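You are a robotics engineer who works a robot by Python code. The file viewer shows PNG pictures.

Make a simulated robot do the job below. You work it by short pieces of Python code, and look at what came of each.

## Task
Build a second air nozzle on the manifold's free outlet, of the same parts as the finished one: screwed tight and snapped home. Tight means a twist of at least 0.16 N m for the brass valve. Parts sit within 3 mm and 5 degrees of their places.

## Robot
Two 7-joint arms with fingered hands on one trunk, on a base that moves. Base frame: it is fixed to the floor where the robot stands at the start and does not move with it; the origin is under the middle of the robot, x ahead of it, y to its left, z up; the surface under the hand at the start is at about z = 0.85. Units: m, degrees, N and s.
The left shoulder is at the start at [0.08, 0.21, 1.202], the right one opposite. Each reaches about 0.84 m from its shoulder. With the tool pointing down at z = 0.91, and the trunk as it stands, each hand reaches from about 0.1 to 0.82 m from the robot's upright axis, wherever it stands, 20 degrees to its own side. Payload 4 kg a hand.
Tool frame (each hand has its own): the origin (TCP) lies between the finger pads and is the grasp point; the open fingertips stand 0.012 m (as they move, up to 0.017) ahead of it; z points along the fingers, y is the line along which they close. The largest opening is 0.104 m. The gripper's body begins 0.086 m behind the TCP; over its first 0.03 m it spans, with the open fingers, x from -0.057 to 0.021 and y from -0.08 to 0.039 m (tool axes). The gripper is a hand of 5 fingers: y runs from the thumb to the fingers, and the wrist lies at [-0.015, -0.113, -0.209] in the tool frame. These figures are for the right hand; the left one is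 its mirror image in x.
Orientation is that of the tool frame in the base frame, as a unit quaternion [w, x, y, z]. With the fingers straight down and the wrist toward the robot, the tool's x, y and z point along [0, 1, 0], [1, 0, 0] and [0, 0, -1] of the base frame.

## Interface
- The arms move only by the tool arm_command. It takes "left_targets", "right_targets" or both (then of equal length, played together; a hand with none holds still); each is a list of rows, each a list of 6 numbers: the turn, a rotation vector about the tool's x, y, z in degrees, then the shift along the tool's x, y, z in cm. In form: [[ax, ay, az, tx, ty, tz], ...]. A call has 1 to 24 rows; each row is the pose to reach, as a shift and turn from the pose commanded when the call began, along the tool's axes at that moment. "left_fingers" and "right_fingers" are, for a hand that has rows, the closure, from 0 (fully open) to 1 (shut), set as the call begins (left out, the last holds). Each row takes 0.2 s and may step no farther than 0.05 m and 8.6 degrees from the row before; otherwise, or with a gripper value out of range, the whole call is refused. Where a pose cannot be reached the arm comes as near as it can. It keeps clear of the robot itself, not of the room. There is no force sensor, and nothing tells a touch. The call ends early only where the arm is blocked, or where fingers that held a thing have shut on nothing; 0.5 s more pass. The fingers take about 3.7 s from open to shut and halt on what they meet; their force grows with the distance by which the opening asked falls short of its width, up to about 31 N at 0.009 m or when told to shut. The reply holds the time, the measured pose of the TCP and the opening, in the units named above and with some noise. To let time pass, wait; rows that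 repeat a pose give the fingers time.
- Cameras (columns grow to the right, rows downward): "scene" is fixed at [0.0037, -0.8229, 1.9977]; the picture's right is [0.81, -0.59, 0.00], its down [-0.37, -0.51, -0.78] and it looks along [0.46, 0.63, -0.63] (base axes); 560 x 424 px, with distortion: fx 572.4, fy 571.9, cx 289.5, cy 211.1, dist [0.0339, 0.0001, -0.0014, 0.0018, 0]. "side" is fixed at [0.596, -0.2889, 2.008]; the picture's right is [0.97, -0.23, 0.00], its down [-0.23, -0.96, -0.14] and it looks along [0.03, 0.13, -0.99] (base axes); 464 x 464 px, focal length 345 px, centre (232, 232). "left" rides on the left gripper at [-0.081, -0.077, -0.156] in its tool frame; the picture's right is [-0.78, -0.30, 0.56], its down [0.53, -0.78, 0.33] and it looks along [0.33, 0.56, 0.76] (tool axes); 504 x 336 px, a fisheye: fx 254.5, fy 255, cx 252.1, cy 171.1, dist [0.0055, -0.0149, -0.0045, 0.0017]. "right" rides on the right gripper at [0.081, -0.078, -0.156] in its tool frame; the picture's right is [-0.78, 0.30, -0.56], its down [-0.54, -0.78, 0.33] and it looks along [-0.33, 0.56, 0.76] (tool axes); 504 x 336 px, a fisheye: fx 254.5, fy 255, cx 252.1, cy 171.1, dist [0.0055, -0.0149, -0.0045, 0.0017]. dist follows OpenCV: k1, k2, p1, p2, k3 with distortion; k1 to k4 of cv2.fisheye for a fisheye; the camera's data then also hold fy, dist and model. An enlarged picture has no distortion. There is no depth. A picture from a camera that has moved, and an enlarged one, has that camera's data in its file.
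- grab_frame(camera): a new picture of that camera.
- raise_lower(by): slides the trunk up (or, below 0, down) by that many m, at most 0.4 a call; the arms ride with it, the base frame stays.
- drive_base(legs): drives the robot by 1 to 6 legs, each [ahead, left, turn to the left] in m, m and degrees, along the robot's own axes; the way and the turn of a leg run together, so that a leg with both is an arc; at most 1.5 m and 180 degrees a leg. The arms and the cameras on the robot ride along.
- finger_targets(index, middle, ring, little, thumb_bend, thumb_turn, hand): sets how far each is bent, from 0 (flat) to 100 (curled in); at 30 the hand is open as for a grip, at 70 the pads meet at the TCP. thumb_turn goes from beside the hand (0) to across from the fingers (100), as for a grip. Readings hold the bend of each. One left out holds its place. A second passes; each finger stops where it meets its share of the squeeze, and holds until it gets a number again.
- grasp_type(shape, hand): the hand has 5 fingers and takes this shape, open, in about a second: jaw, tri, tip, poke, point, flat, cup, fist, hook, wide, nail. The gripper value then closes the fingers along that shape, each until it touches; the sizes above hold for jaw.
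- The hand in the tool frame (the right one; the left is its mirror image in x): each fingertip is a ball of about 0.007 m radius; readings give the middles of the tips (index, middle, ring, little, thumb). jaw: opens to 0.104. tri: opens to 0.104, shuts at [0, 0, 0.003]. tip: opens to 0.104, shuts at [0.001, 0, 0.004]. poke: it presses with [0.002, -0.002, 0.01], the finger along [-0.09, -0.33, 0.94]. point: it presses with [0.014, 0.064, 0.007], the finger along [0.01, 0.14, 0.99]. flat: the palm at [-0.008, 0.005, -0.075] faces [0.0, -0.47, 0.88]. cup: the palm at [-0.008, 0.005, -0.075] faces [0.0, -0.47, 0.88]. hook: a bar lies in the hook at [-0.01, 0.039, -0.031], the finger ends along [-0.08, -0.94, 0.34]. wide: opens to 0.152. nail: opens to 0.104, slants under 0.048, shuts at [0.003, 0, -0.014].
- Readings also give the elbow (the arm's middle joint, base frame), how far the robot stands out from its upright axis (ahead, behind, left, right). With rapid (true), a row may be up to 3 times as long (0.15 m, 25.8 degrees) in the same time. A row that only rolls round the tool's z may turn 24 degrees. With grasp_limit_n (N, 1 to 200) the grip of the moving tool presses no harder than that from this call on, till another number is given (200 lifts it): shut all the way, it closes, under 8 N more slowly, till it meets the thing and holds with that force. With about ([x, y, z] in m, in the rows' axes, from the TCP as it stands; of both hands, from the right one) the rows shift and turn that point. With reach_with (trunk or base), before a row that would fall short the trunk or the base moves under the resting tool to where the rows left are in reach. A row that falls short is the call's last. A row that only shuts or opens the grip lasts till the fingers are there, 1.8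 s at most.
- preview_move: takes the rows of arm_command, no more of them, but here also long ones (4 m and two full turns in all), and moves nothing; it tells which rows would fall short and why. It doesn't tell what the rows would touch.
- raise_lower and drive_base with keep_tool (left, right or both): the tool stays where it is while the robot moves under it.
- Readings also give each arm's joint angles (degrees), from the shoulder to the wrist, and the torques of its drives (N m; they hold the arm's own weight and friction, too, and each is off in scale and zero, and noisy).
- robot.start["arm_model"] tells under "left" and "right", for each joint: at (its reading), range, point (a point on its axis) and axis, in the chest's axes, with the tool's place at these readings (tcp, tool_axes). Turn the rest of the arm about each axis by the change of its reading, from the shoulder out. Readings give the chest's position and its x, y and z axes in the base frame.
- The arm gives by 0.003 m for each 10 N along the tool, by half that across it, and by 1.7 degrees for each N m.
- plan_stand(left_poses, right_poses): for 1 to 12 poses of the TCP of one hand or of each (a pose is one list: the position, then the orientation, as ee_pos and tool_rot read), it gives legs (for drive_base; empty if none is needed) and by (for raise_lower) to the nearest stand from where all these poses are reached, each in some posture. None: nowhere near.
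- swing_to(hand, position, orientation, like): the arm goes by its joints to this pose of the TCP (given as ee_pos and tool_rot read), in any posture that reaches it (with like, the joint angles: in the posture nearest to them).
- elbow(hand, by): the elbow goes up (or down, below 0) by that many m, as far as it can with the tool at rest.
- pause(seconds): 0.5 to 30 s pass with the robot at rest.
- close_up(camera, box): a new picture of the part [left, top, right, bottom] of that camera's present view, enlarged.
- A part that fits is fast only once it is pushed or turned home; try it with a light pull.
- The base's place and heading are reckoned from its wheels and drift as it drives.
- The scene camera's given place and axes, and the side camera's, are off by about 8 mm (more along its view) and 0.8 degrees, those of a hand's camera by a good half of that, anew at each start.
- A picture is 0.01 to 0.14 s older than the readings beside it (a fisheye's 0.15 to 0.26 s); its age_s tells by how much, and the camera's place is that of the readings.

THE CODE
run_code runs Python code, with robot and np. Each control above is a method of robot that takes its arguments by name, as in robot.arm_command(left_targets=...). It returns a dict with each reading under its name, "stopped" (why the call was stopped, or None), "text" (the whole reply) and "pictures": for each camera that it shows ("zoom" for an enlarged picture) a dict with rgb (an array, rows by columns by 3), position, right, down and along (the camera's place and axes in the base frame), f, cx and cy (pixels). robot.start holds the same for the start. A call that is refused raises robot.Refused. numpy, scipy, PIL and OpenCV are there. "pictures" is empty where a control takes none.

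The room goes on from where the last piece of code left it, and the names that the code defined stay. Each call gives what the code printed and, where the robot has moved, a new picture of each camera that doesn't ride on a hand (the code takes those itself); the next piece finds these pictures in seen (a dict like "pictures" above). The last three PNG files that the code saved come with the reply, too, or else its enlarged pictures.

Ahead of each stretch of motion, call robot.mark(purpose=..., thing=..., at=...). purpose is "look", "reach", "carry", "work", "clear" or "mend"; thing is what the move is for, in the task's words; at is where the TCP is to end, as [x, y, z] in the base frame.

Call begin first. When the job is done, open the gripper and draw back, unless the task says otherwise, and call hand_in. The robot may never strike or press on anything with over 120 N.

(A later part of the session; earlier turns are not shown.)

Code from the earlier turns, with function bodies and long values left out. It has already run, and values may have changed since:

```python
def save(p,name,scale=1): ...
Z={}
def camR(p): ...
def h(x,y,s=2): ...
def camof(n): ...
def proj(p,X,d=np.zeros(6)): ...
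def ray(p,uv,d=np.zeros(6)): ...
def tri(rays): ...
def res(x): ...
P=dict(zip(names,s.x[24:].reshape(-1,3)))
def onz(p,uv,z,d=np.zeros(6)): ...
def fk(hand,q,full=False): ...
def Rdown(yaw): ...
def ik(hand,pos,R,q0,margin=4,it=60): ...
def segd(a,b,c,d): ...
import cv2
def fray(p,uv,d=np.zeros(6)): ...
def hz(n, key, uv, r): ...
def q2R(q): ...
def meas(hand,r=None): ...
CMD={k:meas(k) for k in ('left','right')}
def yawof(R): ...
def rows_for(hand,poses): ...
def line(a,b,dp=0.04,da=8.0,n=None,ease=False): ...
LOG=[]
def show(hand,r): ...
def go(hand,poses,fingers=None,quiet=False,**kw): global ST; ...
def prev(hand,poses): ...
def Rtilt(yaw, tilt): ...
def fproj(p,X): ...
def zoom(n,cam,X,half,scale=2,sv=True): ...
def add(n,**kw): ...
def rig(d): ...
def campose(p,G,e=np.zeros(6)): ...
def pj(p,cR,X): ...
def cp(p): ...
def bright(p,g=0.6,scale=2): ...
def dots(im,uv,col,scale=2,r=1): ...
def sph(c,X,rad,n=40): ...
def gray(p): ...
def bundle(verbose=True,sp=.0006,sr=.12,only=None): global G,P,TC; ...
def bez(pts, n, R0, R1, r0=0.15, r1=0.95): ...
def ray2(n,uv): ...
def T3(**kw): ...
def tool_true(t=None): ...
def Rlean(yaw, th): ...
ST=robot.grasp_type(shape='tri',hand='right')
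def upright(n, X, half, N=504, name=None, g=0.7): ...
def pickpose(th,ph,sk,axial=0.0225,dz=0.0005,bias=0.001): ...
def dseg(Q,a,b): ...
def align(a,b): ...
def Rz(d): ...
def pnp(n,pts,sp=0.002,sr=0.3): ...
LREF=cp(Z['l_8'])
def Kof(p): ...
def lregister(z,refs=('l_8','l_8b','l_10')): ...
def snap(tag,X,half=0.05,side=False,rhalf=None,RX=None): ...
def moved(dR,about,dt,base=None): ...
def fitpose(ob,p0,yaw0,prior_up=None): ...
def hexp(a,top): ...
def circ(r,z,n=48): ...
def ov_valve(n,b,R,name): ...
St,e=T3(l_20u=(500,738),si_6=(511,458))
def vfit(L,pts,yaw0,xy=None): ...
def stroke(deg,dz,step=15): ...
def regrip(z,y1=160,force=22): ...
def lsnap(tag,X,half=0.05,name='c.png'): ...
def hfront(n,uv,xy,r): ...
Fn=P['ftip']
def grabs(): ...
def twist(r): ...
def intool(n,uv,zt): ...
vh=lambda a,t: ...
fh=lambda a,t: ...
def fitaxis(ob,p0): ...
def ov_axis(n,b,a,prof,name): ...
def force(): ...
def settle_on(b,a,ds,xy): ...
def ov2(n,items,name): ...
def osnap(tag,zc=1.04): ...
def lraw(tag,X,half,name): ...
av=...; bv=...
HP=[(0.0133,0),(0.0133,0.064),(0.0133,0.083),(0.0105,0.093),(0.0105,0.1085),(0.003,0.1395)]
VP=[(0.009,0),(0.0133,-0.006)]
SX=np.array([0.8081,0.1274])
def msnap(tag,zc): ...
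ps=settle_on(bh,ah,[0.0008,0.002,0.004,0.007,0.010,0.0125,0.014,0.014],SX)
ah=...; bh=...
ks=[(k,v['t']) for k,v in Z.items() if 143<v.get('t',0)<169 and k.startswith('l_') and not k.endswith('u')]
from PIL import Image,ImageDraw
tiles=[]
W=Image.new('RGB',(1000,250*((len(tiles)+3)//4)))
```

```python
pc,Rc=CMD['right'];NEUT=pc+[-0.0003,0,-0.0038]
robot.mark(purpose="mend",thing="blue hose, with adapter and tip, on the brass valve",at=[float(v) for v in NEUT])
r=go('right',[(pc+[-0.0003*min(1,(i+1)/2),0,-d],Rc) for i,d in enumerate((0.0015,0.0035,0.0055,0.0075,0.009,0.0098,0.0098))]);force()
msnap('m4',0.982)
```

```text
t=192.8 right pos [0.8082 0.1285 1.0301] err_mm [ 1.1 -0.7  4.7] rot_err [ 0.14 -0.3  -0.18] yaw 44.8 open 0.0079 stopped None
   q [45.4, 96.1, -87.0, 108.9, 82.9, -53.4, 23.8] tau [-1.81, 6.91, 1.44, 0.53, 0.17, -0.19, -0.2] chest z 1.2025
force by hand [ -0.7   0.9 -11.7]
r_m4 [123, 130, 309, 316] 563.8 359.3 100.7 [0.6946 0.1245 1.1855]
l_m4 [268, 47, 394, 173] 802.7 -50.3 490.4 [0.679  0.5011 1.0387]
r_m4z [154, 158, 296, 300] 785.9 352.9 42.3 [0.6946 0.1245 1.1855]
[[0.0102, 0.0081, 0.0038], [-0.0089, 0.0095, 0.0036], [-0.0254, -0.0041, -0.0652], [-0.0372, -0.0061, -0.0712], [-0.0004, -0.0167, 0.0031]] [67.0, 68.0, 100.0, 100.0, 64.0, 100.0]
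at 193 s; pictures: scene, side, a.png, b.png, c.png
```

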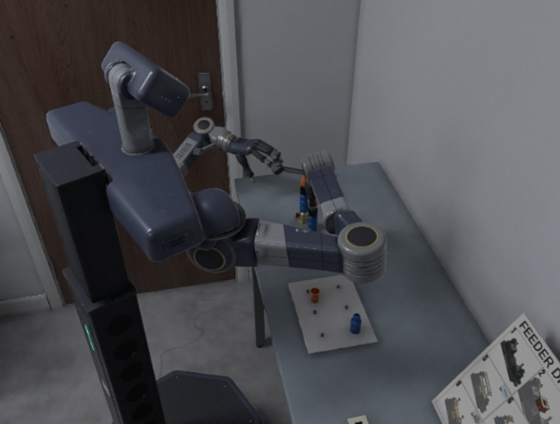

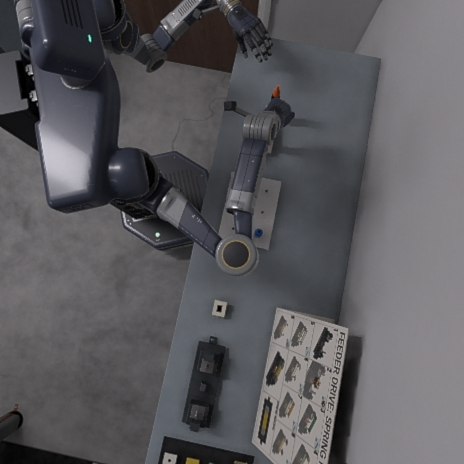

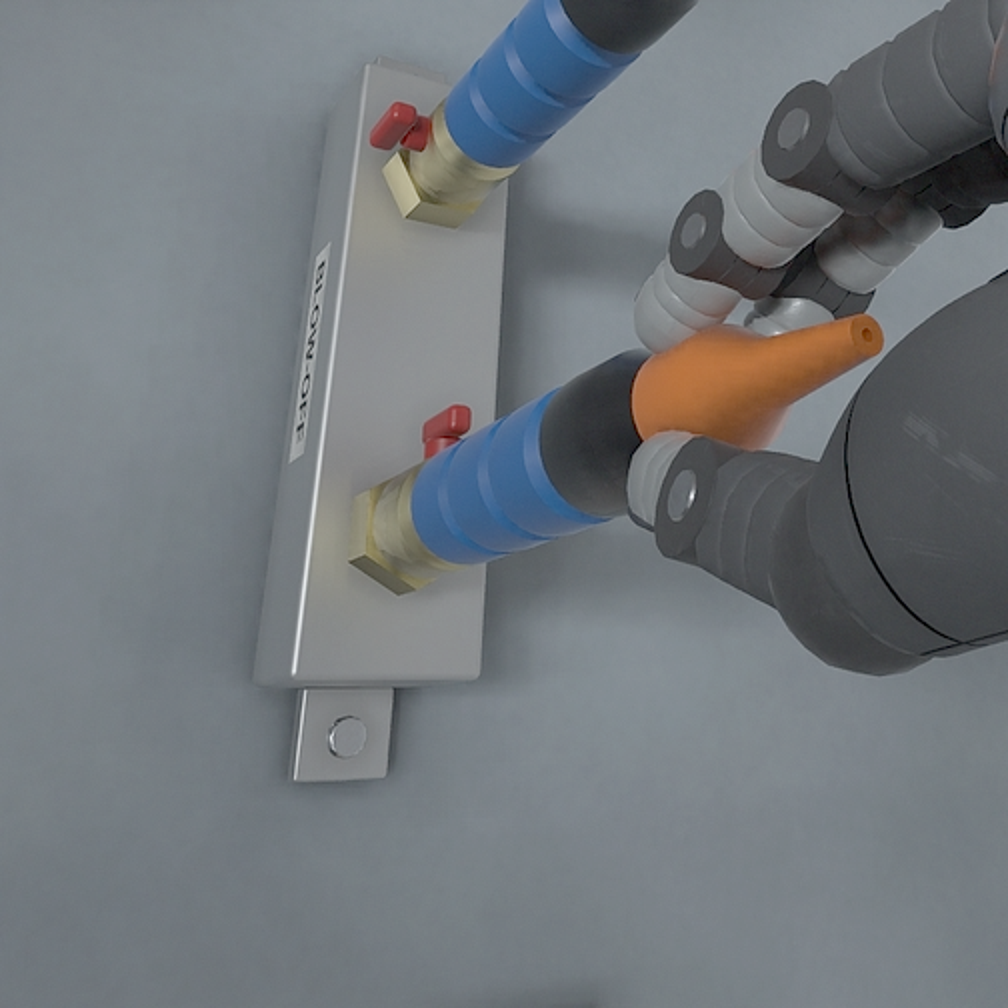

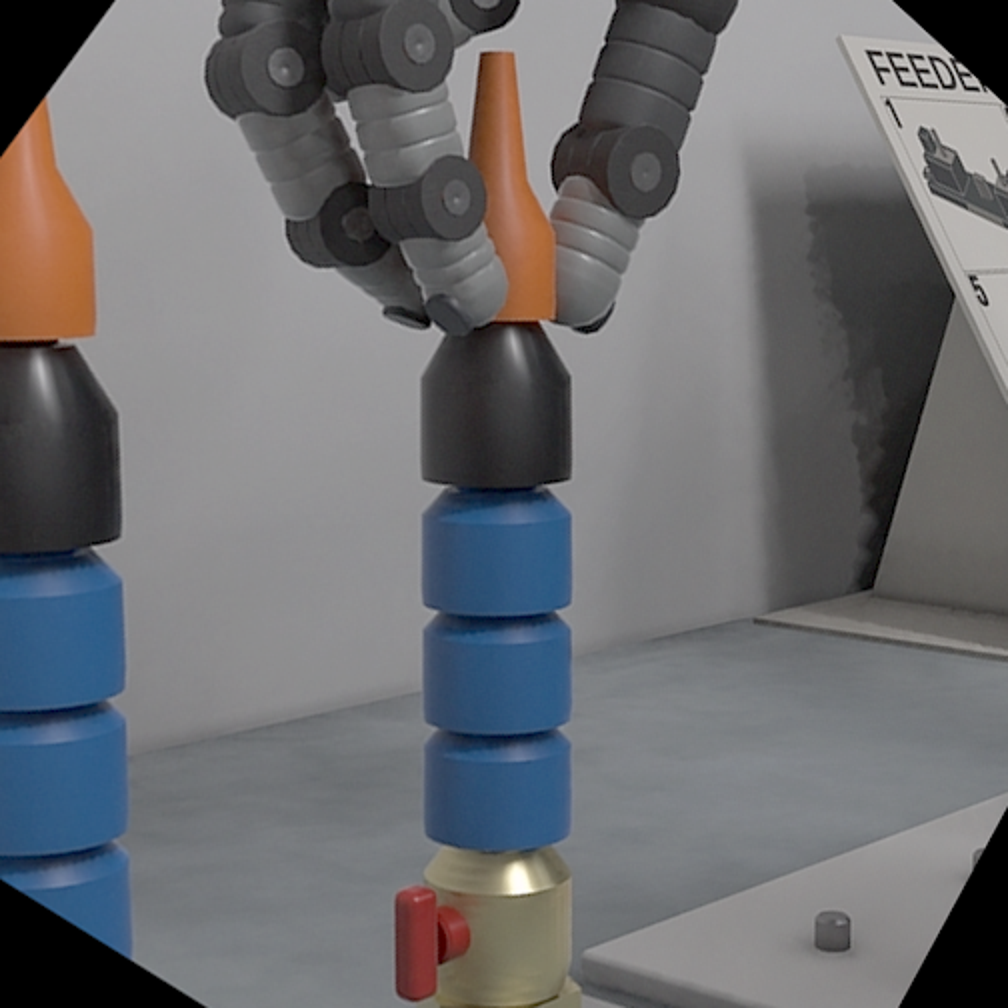

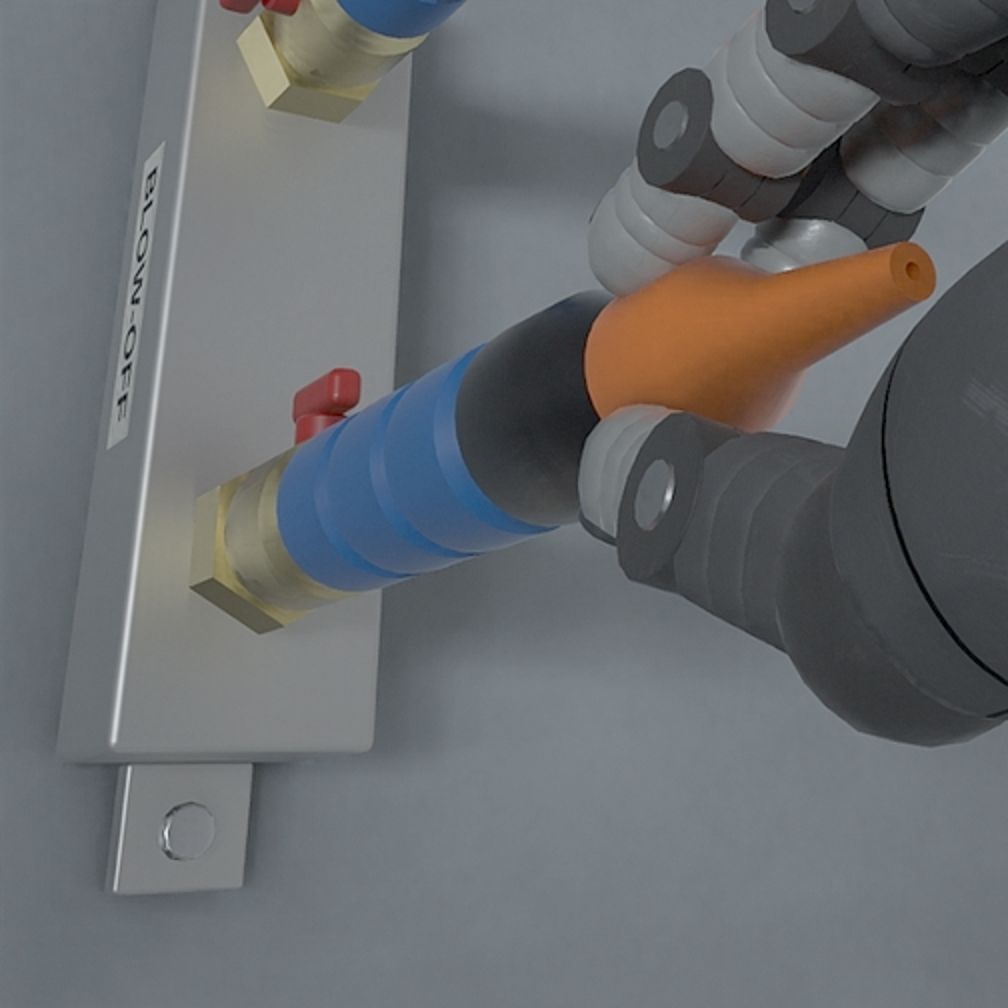

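```python
pc,Rc=CMD['right'];PP=pc.copy()
robot.mark(purpose="work",thing="blue hose, with adapter and tip, on the brass valve",at=[float(v) for v in pc+[0,0,0.0078]])
r=go('right',[(pc+[0,0,d],Rc) for d in (0.002,0.004,0.0057,0.007,0.0078,0.0078)]);force()
lraw('m5',np.r_[St[:2],0.987],0.09,'a.png')
lraw('m5v',np.r_[St[:2],0.93],0.04,'b.png')
z=zoom('r_m5z','right',np.r_[St[:2],0.994],0.062,sv=False);bright(z).save('c.png')
print(ST['right_fingertips'],ST['right_bend'])
```

```text
t=194.1 right pos [0.8059 0.1303 1.0318] err_mm [-1.2  1.1 -1.4] rot_err [ 0.06  0.1  -0.07] yaw 44.9 open 0.0079 stopped None
   q [45.3, 96.5, -86.4, 109.0, 83.6, -54.3, 23.9] tau [-0.8, 9.47, 5.6, -0.05, -0.26, 1.01, -0.06] chest z 1.2024
force by hand [-1.1 -1.   1.4]
l_m5 [268, 46, 395, 173] 793.0 -49.6 490.3 [0.6795 0.5014 1.0387]
l_m5v [324, 113, 379, 167] 1880.1 -543.0 505.7 [0.6795 0.5014 1.0387]
r_m5z [156, 161, 297, 301] 794.9 348.1 33.4 [0.6946 0.1272 1.1889]
[[0.0102, 0.0081, 0.0038], [-0.0089, 0.0095, 0.0036], [-0.0254, -0.0041, -0.0652], [-0.0372, -0.0061, -0.0712], [-0.0004, -0.0167, 0.0031]] [67.0, 68.0, 100.0, 100.0, 64.0, 100.0]
at 194 s; pictures: scene, side, a.png, b.png, c.png
```

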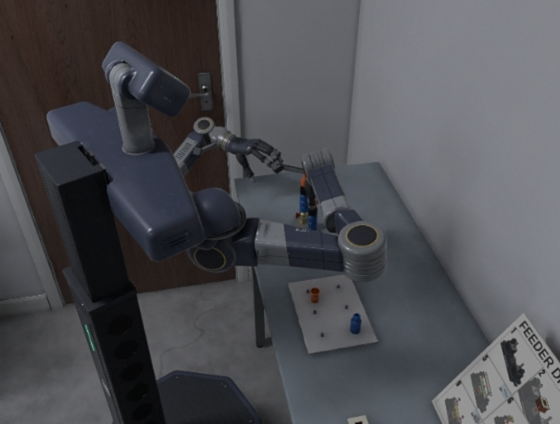

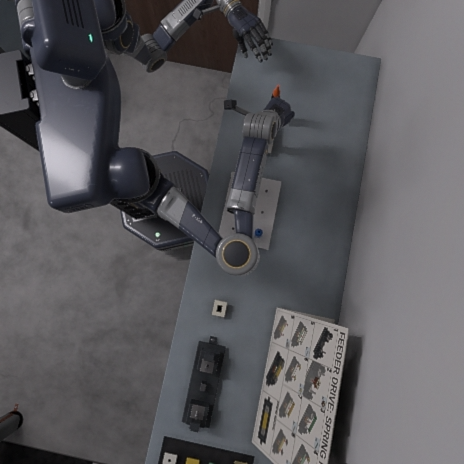

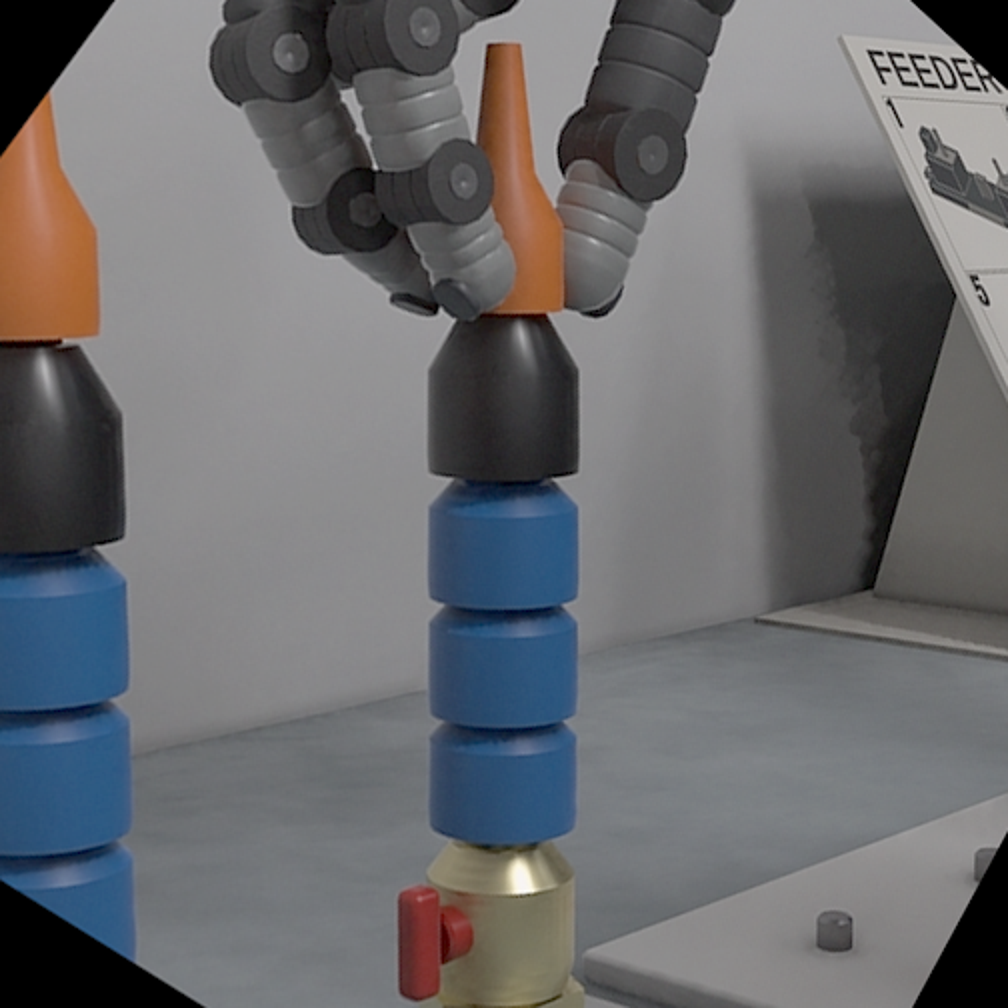

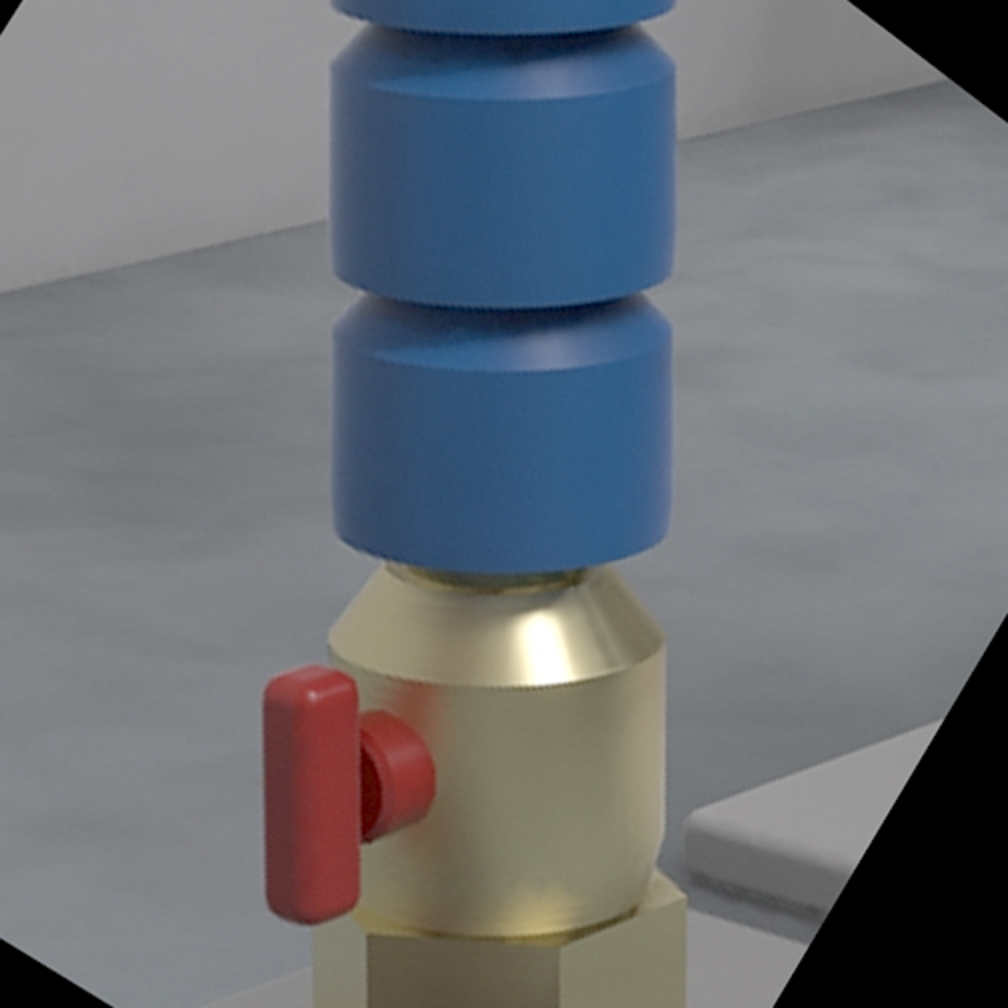

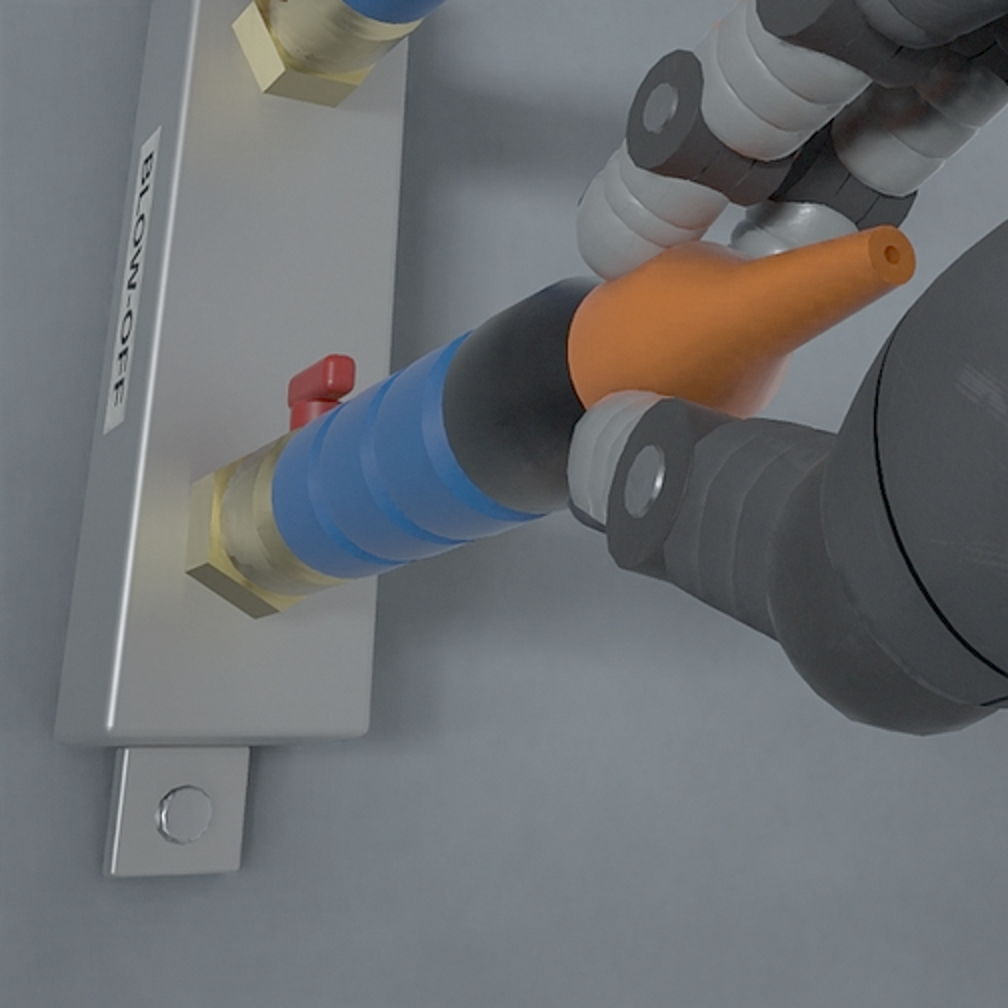

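```python
pc,Rc=CMD['right']
r=go('right',[(pc+[0,0,d],Rc) for d in (0.001,0.002,0.0025,0.0025)]);force()
lraw('m6',np.r_[St[:2],0.987],0.09,'a.png')
lraw('m6v',np.r_[St[:2],0.93],0.04,'b.png')
print(ST['right_fingertips'],ST['right_bend'])
```

```text
t=195.6 right pos [0.8065 0.129  1.036 ] err_mm [-0.6 -0.2  0.3] rot_err [-0.16  0.19 -0.17] yaw 44.8 open 0.0087 stopped None
   q [45.3, 96.6, -86.0, 108.8, 84.0, -54.5, 23.6] tau [-0.78, 9.52, 5.65, -0.08, -0.28, 0.99, -0.07] chest z 1.2025
force by hand [-1.1 -1.2  1.6]
l_m6 [269, 47, 395, 173] 800.0 -53.4 490.0 [0.6795 0.5009 1.0395]
l_m6v [324, 113, 379, 168] 1880.1 -543.0 501.9 [0.6795 0.5009 1.0395]
[[0.0098, 0.0101, 0.0041], [-0.0103, 0.0103, 0.0031], [-0.0254, -0.0041, -0.0652], [-0.0372, -0.0061, -0.0712], [-0.0004, -0.0167, 0.0031]] [67.0, 68.0, 100.0, 100.0, 64.0, 100.0]
at 196 s; pictures: scene, side, a.png, b.png
```

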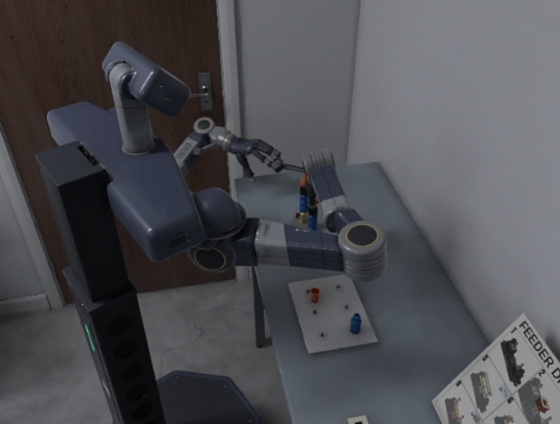

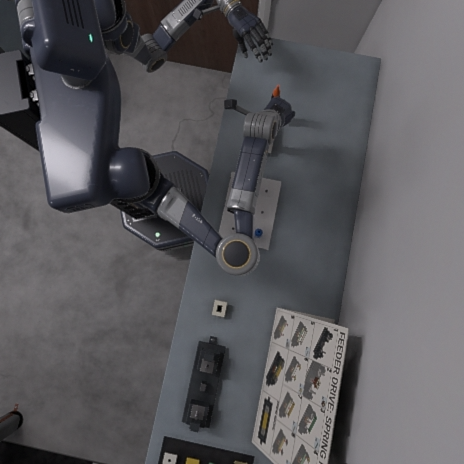

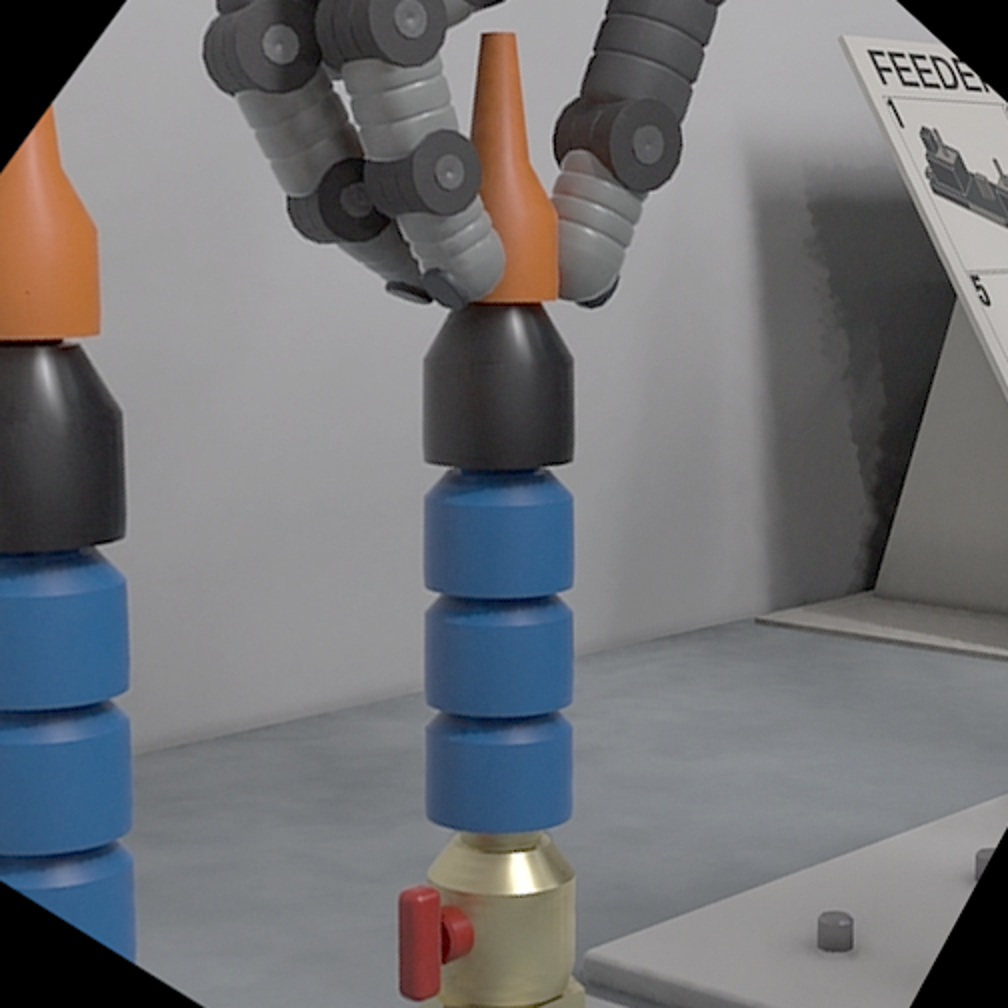

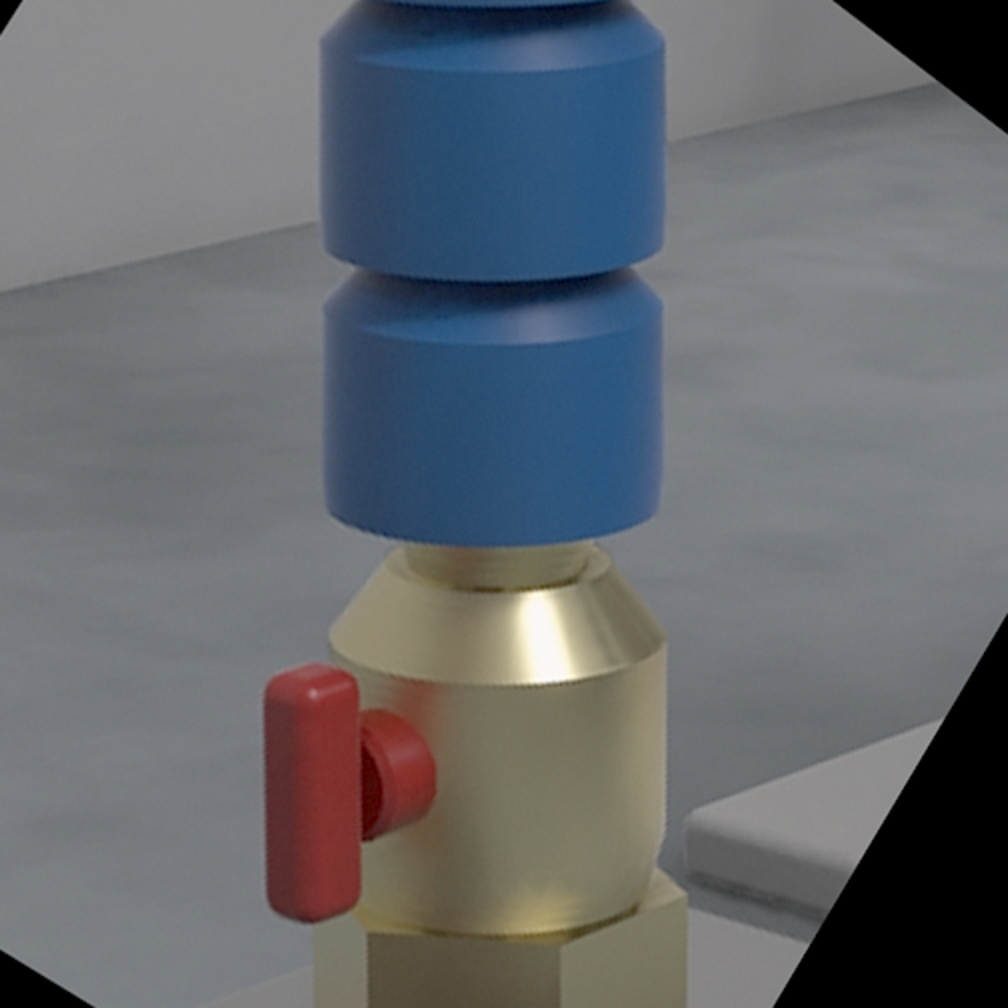

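```python
for tag,zc in (('fa',0.915),('fb',0.985),('fc',1.04)):
    z=zoom('l_'+tag,'left',np.r_[Fn[:2],zc],0.05,sv=False);z['pose']=LREF
def strip(n,xy,z0,z1,r=0.0133,w=120,ppm=16):
    p=Z[n];cR=cp(p);d=cR[0][:2]-xy[:2];a0=np.arctan2(d[1],d[0])
    zs=z1-np.arange(int((z1-z0)*1000*ppm))/ppm/1000;an=a0+np.linspace(-1,1,w)
    A,Zz=np.meshgrid(an,zs);X=np.stack([xy[0]+r*np.cos(A),xy[1]+r*np.sin(A),Zz],-1).reshape(-1,3)
    uv=pj(p,cR,X).reshape(len(zs),w,2).astype('float32')
    im=cv2.remap(np.asarray(p['rgb']).astype('uint8'),uv[...,0],uv[...,1],cv2.INTER_CUBIC)
    return (255*(im/255.)**0.55).astype('uint8')
def strips(items,z0,z1,name,ppm=16,r=0.0133):
    ims=[strip(n,xy,z0,z1,r=r,ppm=ppm,w=110) for n,xy in items];W=Image.fromarray(np.hstack(ims));d=ImageDraw.Draw(W)
    for i,(n,_) in enumerate(items): d.text((110*i+30,3),n,fill='yellow')
    for zz in np.arange(np.ceil(z0*200)/200,z1,0.005):
        y=(z1-zz)*1000*ppm;d.line([(0,y),(8,y)],fill='red');d.text((10,y-5),'%.3f'%zz,fill='red')
    W.save(name)
strips([('l_fa',Fn),('l_43',SX),('l_44',SX),('l_45',SX),('l_53',SX),('l_55',SX),('l_o1w',SX),('l_m4',SX),('l_m5v',SX)],0.893,0.955,'a.png')
strips([('l_fb',Fn),('l_54',SX),('l_55',SX),('l_o1w',SX),('l_o2',SX),('l_o4',SX),('l_m4',SX),('l_m5',SX),('l_m4',Fn)],0.965,1.027,'b.png')
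upright('l_fc',np.r_[Fn[:2],1.035],0.043,name='c.png',g=0.6);
```

```text
l_fa [286, 153, 359, 225] 1576.9 -211.5 131.5 [0.6795 0.5009 1.0395]
l_fb [255, 109, 331, 186] 1589.7 -17.0 407.9 [0.6795 0.5009 1.0395]
l_fc [229, 75, 307, 152] 1542.1 147.7 619.9 [0.6795 0.5009 1.0395]
at 196 s; pictures: a.png, b.png, c.png
```

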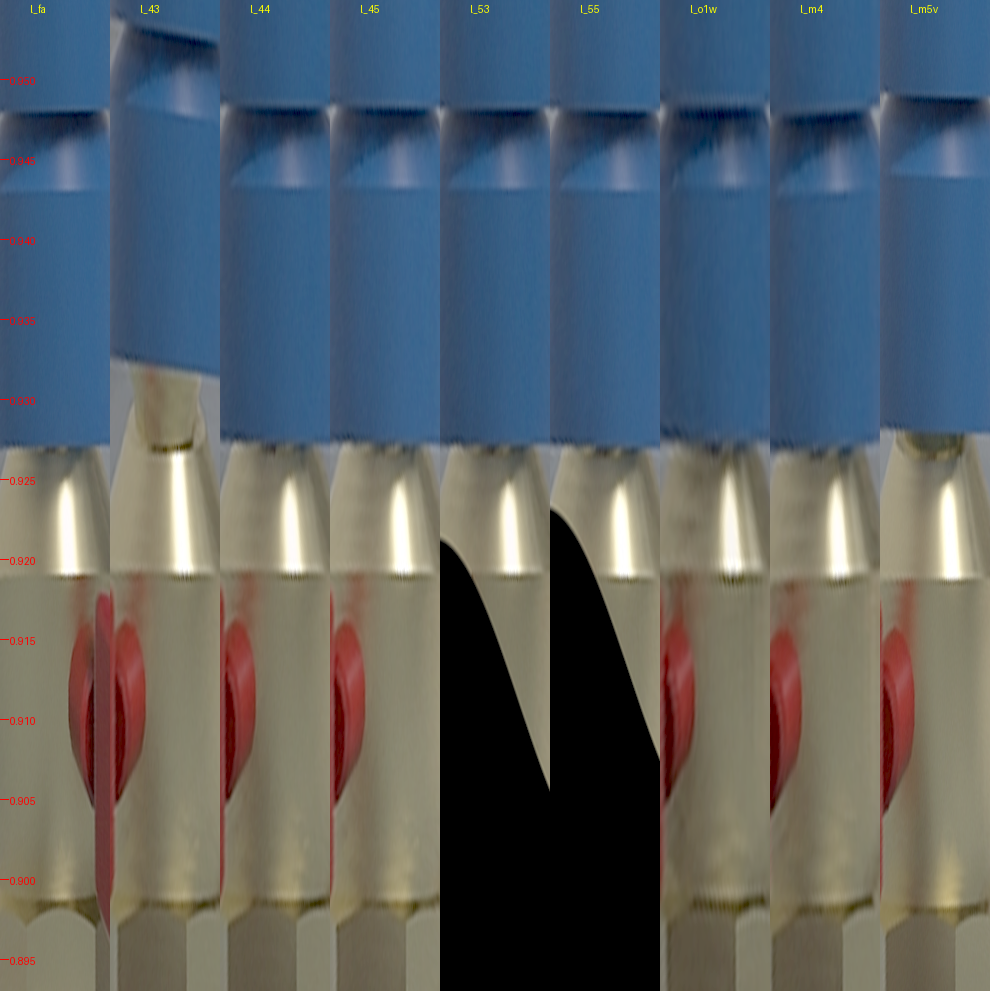

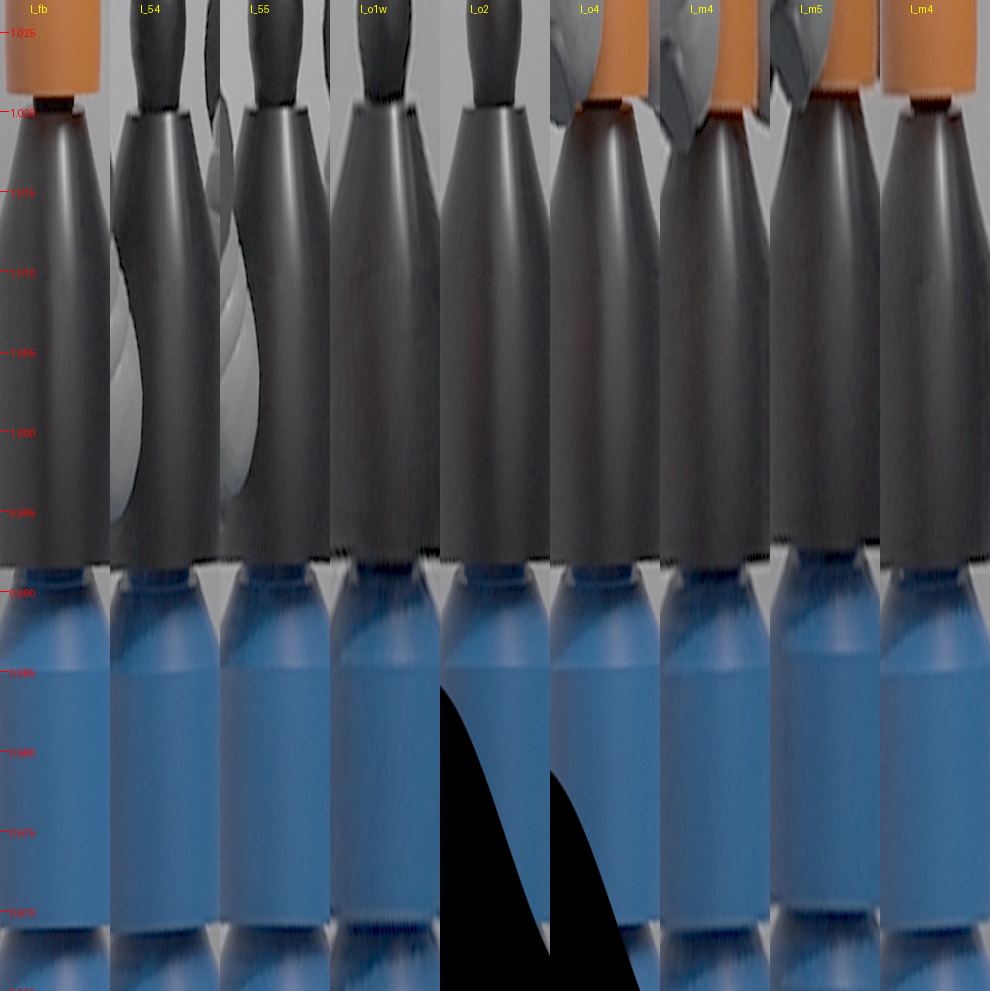

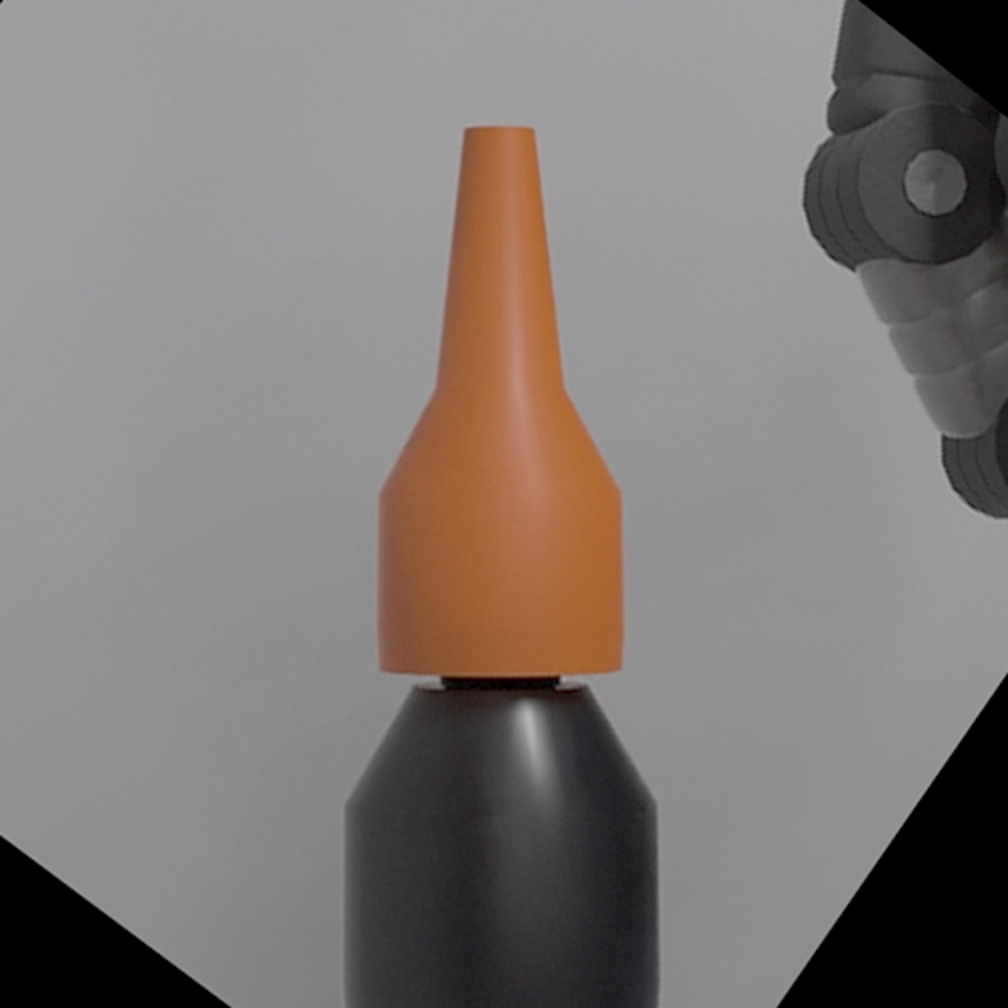

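```python
lraw('m6h',np.r_[St[:2],1.075],0.07,'a.png')
z=zoom('r_m6h','right',np.r_[St[:2],1.085],0.085,sv=False)
for n,nm in (('l_m6hu','a.png'),('r_m6h','b.png')):
    ov2(n,[(np.r_[SX,0.9302+0.027],np.array([0,0,1.]),[(0.0133,0.064),(0.0133,0.082),(0.0105,0.093),(0.0105,0.1085),(0.0055,0.117),(0.003,0.1395)],'lime')],nm)
for hand,(p,R),r in LOG[-27:]:
    if hand=='right':
        f=np.array(r['right_fingertips'])[[0,1,4],:2];A=2*(f[1:]-f[0]);c=np.linalg.solve(A,(f[1:]**2).sum(1)-(f[0]**2).sum())
        print(r['t'],np.round(p,4),'z axis',np.degrees(R[:2,2]).round(1),'open',r.get('right_gripper_opening',r.get('right_opening')),'centre',(c*1000).round(1),'d',round(np.linalg.norm(f[0]-c)*1000,1),r['right_bend'])
print(ST['text'])
```

```text
l_m6h [248, 14, 347, 113] 968.0 40.4 728.4 [0.6795 0.5009 1.0395]
r_m6h [154, 62, 435, 336] 318.3 153.1 184.9 [0.6958 0.1267 1.1909]
137.6 [ 0.7431 -0.1005  0.9105] z axis [0. 0.] open 0.0476 centre [-0.7 -0.3] d 32.1 [52.0, 52.0, 95.0, 96.0, 52.0, 100.0]
139.5 [ 0.7434 -0.0991  0.9105] z axis [0. 0.] open 0.0209 centre [-0.8  0.5] d 18.0 [64.0, 64.0, 97.0, 98.0, 62.0, 100.0]
143.7 [0.8071 0.1279 1.0073] z axis [0. 0.] open 0.0167 centre [ 0.9 -0.7] d 17.9 [64.0, 64.0, 100.0, 100.0, 62.0, 100.0]
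146.2 [0.805  0.1267 0.9852] z axis [1.4 0.8] open 0.017 centre [ 0.  -0.3] d 17.5 [64.0, 65.0, 100.0, 100.0, 62.0, 100.0]
147.6 [0.8065 0.1277 0.9752] z axis [1.4 0.8] open 0.0171 centre [-0.6 -0.5] d 17.9 [64.0, 64.0, 100.0, 100.0, 62.0, 100.0]
148.7 [0.8065 0.1277 0.9837] z axis [1.4 0.8] open 0.017 centre [ 0.1 -0.3] d 18.1 [64.0, 64.0, 100.0, 100.0, 62.0, 100.0]
150.0 [0.8065 0.1277 0.9817] z axis [1.4 0.8] open 0.0447 centre [0.6 0.4] d 31.1 [52.0, 53.0, 98.0, 99.0, 54.0, 100.0]
155.4 [ 0.6749 -0.1261  0.8738] z axis [-0.  0.] open 0.0452 centre [-0.3 -0.4] d 30.2 [53.0, 53.0, 95.0, 96.0, 52.0, 100.0]
157.7 [ 0.6772 -0.1257  0.8738] z axis [-0.  0.] open 0.0177 centre [ 1.9 -0.5] d 17.6 [64.0, 66.0, 100.0, 100.0, 61.0, 100.0]
162.3 [0.8071 0.1279 1.034 ] z axis [0. 0.] open 0.0158 centre [ 2.5 -0.3] d 17.8 [64.0, 66.0, 100.0, 100.0, 61.0, 100.0]
164.0 [0.8087 0.1271 1.0125] z axis [-0.8  1.7] open 0.0156 centre [ 3.5 -0.8] d 17.8 [64.0, 66.0, 100.0, 100.0, 62.0, 100.0]
165.5 [0.8087 0.1271 1.    ] z axis [-0.8  1.7] open 0.0161 centre [ 1.6 -1.9] d 17.3 [65.0, 66.0, 100.0, 100.0, 62.0, 100.0]
166.6 [0.8081 0.1271 1.0092] z axis [-0.8  1.7] open 0.0159 centre [ 1.5 -1.1] d 17.3 [64.0, 66.0, 100.0, 100.0, 62.0, 100.0]
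167.9 [0.8081 0.1271 1.0067] z axis [-0.8  1.7] open 0.0392 centre [0.2 0.3] d 28.3 [54.0, 55.0, 97.0, 98.0, 56.0, 100.0]
172.9 [ 0.6347 -0.0975  0.8722] z axis [-0.  0.] open 0.0397 centre [0.2 0.4] d 28.1 [54.0, 55.0, 95.0, 97.0, 55.0, 100.0]
175.2 [ 0.6342 -0.0978  0.8692] z axis [-0.  0.] open 0.0094 centre [-0.3  0. ] d 14.8 [65.0, 69.0, 99.0, 100.0, 64.0, 100.0]
180.3 [0.8071 0.1279 1.056 ] z axis [ 0. -0.] open 0.0086 centre [ 0.4 -0.6] d 14.2 [65.0, 68.0, 100.0, 100.0, 64.0, 100.0]
181.4 [0.8085 0.1273 1.0442] z axis [1.7 3. ] open 0.0086 centre [-0.4 -0.2] d 14.4 [66.0, 69.0, 100.0, 100.0, 64.0, 100.0]
182.9 [0.8079 0.1278 1.0332] z axis [1.  3.2] open 0.0085 centre [-0.4 -0.2] d 14.4 [66.0, 69.0, 100.0, 100.0, 64.0, 100.0]
184.1 [0.8079 0.1278 1.0272] z axis [1.  3.2] open 0.0084 centre [-0.4 -0.9] d 14.6 [66.0, 69.0, 100.0, 100.0, 64.0, 100.0]
185.5 [0.8079 0.1278 1.0352] z axis [1.  3.2] open 0.008 centre [ 0.5 -1.3] d 14.2 [66.0, 67.0, 100.0, 100.0, 64.0, 100.0]
187.9 [0.8048 0.1297 1.056 ] z axis [3.3 0.8] open 0.0086 centre [ 0.  -2.2] d 14.7 [67.0, 67.0, 100.0, 100.0, 64.0, 100.0]
189.2 [0.807  0.1294 1.0492] z axis [1.3 2.2] open 0.0079 centre [ 0.1 -1.7] d 14.3 [67.0, 68.0, 100.0, 100.0, 64.0, 100.0]
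191.2 [0.8074 0.1292 1.0352] z axis [0.6 2.4] open 0.0079 centre [-0.1 -1.7] d 14.3 [67.0, 68.0, 100.0, 100.0, 64.0, 100.0]
192.8 [0.8071 0.1292 1.0254] z axis [0.6 2.4] open 0.0079 centre [-0.2 -2.1] d 14.6 [67.0, 68.0, 100.0, 100.0, 64.0, 100.0]
194.1 [0.8071 0.1292 1.0332] z axis [0.6 2.4] open 0.0079 centre [-0.2 -2.1] d 14.6 [67.0, 68.0, 100.0, 100.0, 64.0, 100.0]
195.6 [0.8071 0.1292 1.0357] z axis [0.6 2.4] open 0.0087 centre [-0.4 -1.4] d 15.3 [67.0, 68.0, 100.0, 100.0, 64.0, 100.0]
t: 195.6
left_ee_pos: [0.8166, 0.3778, 0.9862]
left_tool_rot: [0.378, 0.906, 0.175, 0.076]
left_opening: 0.1036
left_shape: jaw
left_bend: [30.0, 30.0, 30.0, 30.0, 30.0, 97.0]
left_fingertips: [[-0.0057, 0.0573, 0.0035], [0.0112, 0.0592, 0.0047], [0.0279, 0.0612, 0.0008], [0.0428, 0.0568, -0.0195], [0.0006, -0.0587, 0.0017]]
left_joint angles: [55.1, 27.5, -32.2, 87.9, 97.6, -91.2, -69.4]
left_joint torques: [-0.95, 7.63, 2.38, 5.69, 1.27, 0.69, -0.1]
left_elbow: [0.4824, 0.5067, 0.9258]
right_ee_pos: [0.8065, 0.129, 1.036]
right_tool_rot: [-0.004, 0.384, 0.923, 0.02]
right_opening: 0.0087
right_shape: tri
right_bend: [67.0, 68.0, 100.0, 100.0, 64.0, 100.0]
right_fingertips: [[0.0098, 0.0101, 0.0041], [-0.0103, 0.0103, 0.0031], [-0.0254, -0.0041, -0.0652], [-0.0372, -0.0061, -0.0712], [-0.0004, -0.0167, 0.0031]]
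right_joint angles: [45.3, 96.6, -86.0, 108.8, 84.0, -54.5, 23.6]
right_joint torques: [-0.78, 9.52, 5.65, -0.08, -0.28, 0.99, -0.07]
right_elbow: [0.6187, -0.2481, 1.2331]
right joints allow a turn about the tool's z of: [160.0, -180.0]
trunk travel left (down, up): [-0.577, 0.263]
robot x, y, heading: [0.3426, 0.1878, 0.1]
stands out: [0.533, 0.27, 0.459, 0.498]
chest position: [0.345, 0.1882, 1.2025]
chest axes: [[1.0, 0.0024, -0.0024], [-0.0024, 1.0, -0.0001], [0.0024, 0.0001, 1.0]]
at 196 s; pictures: a.png, b.png
```

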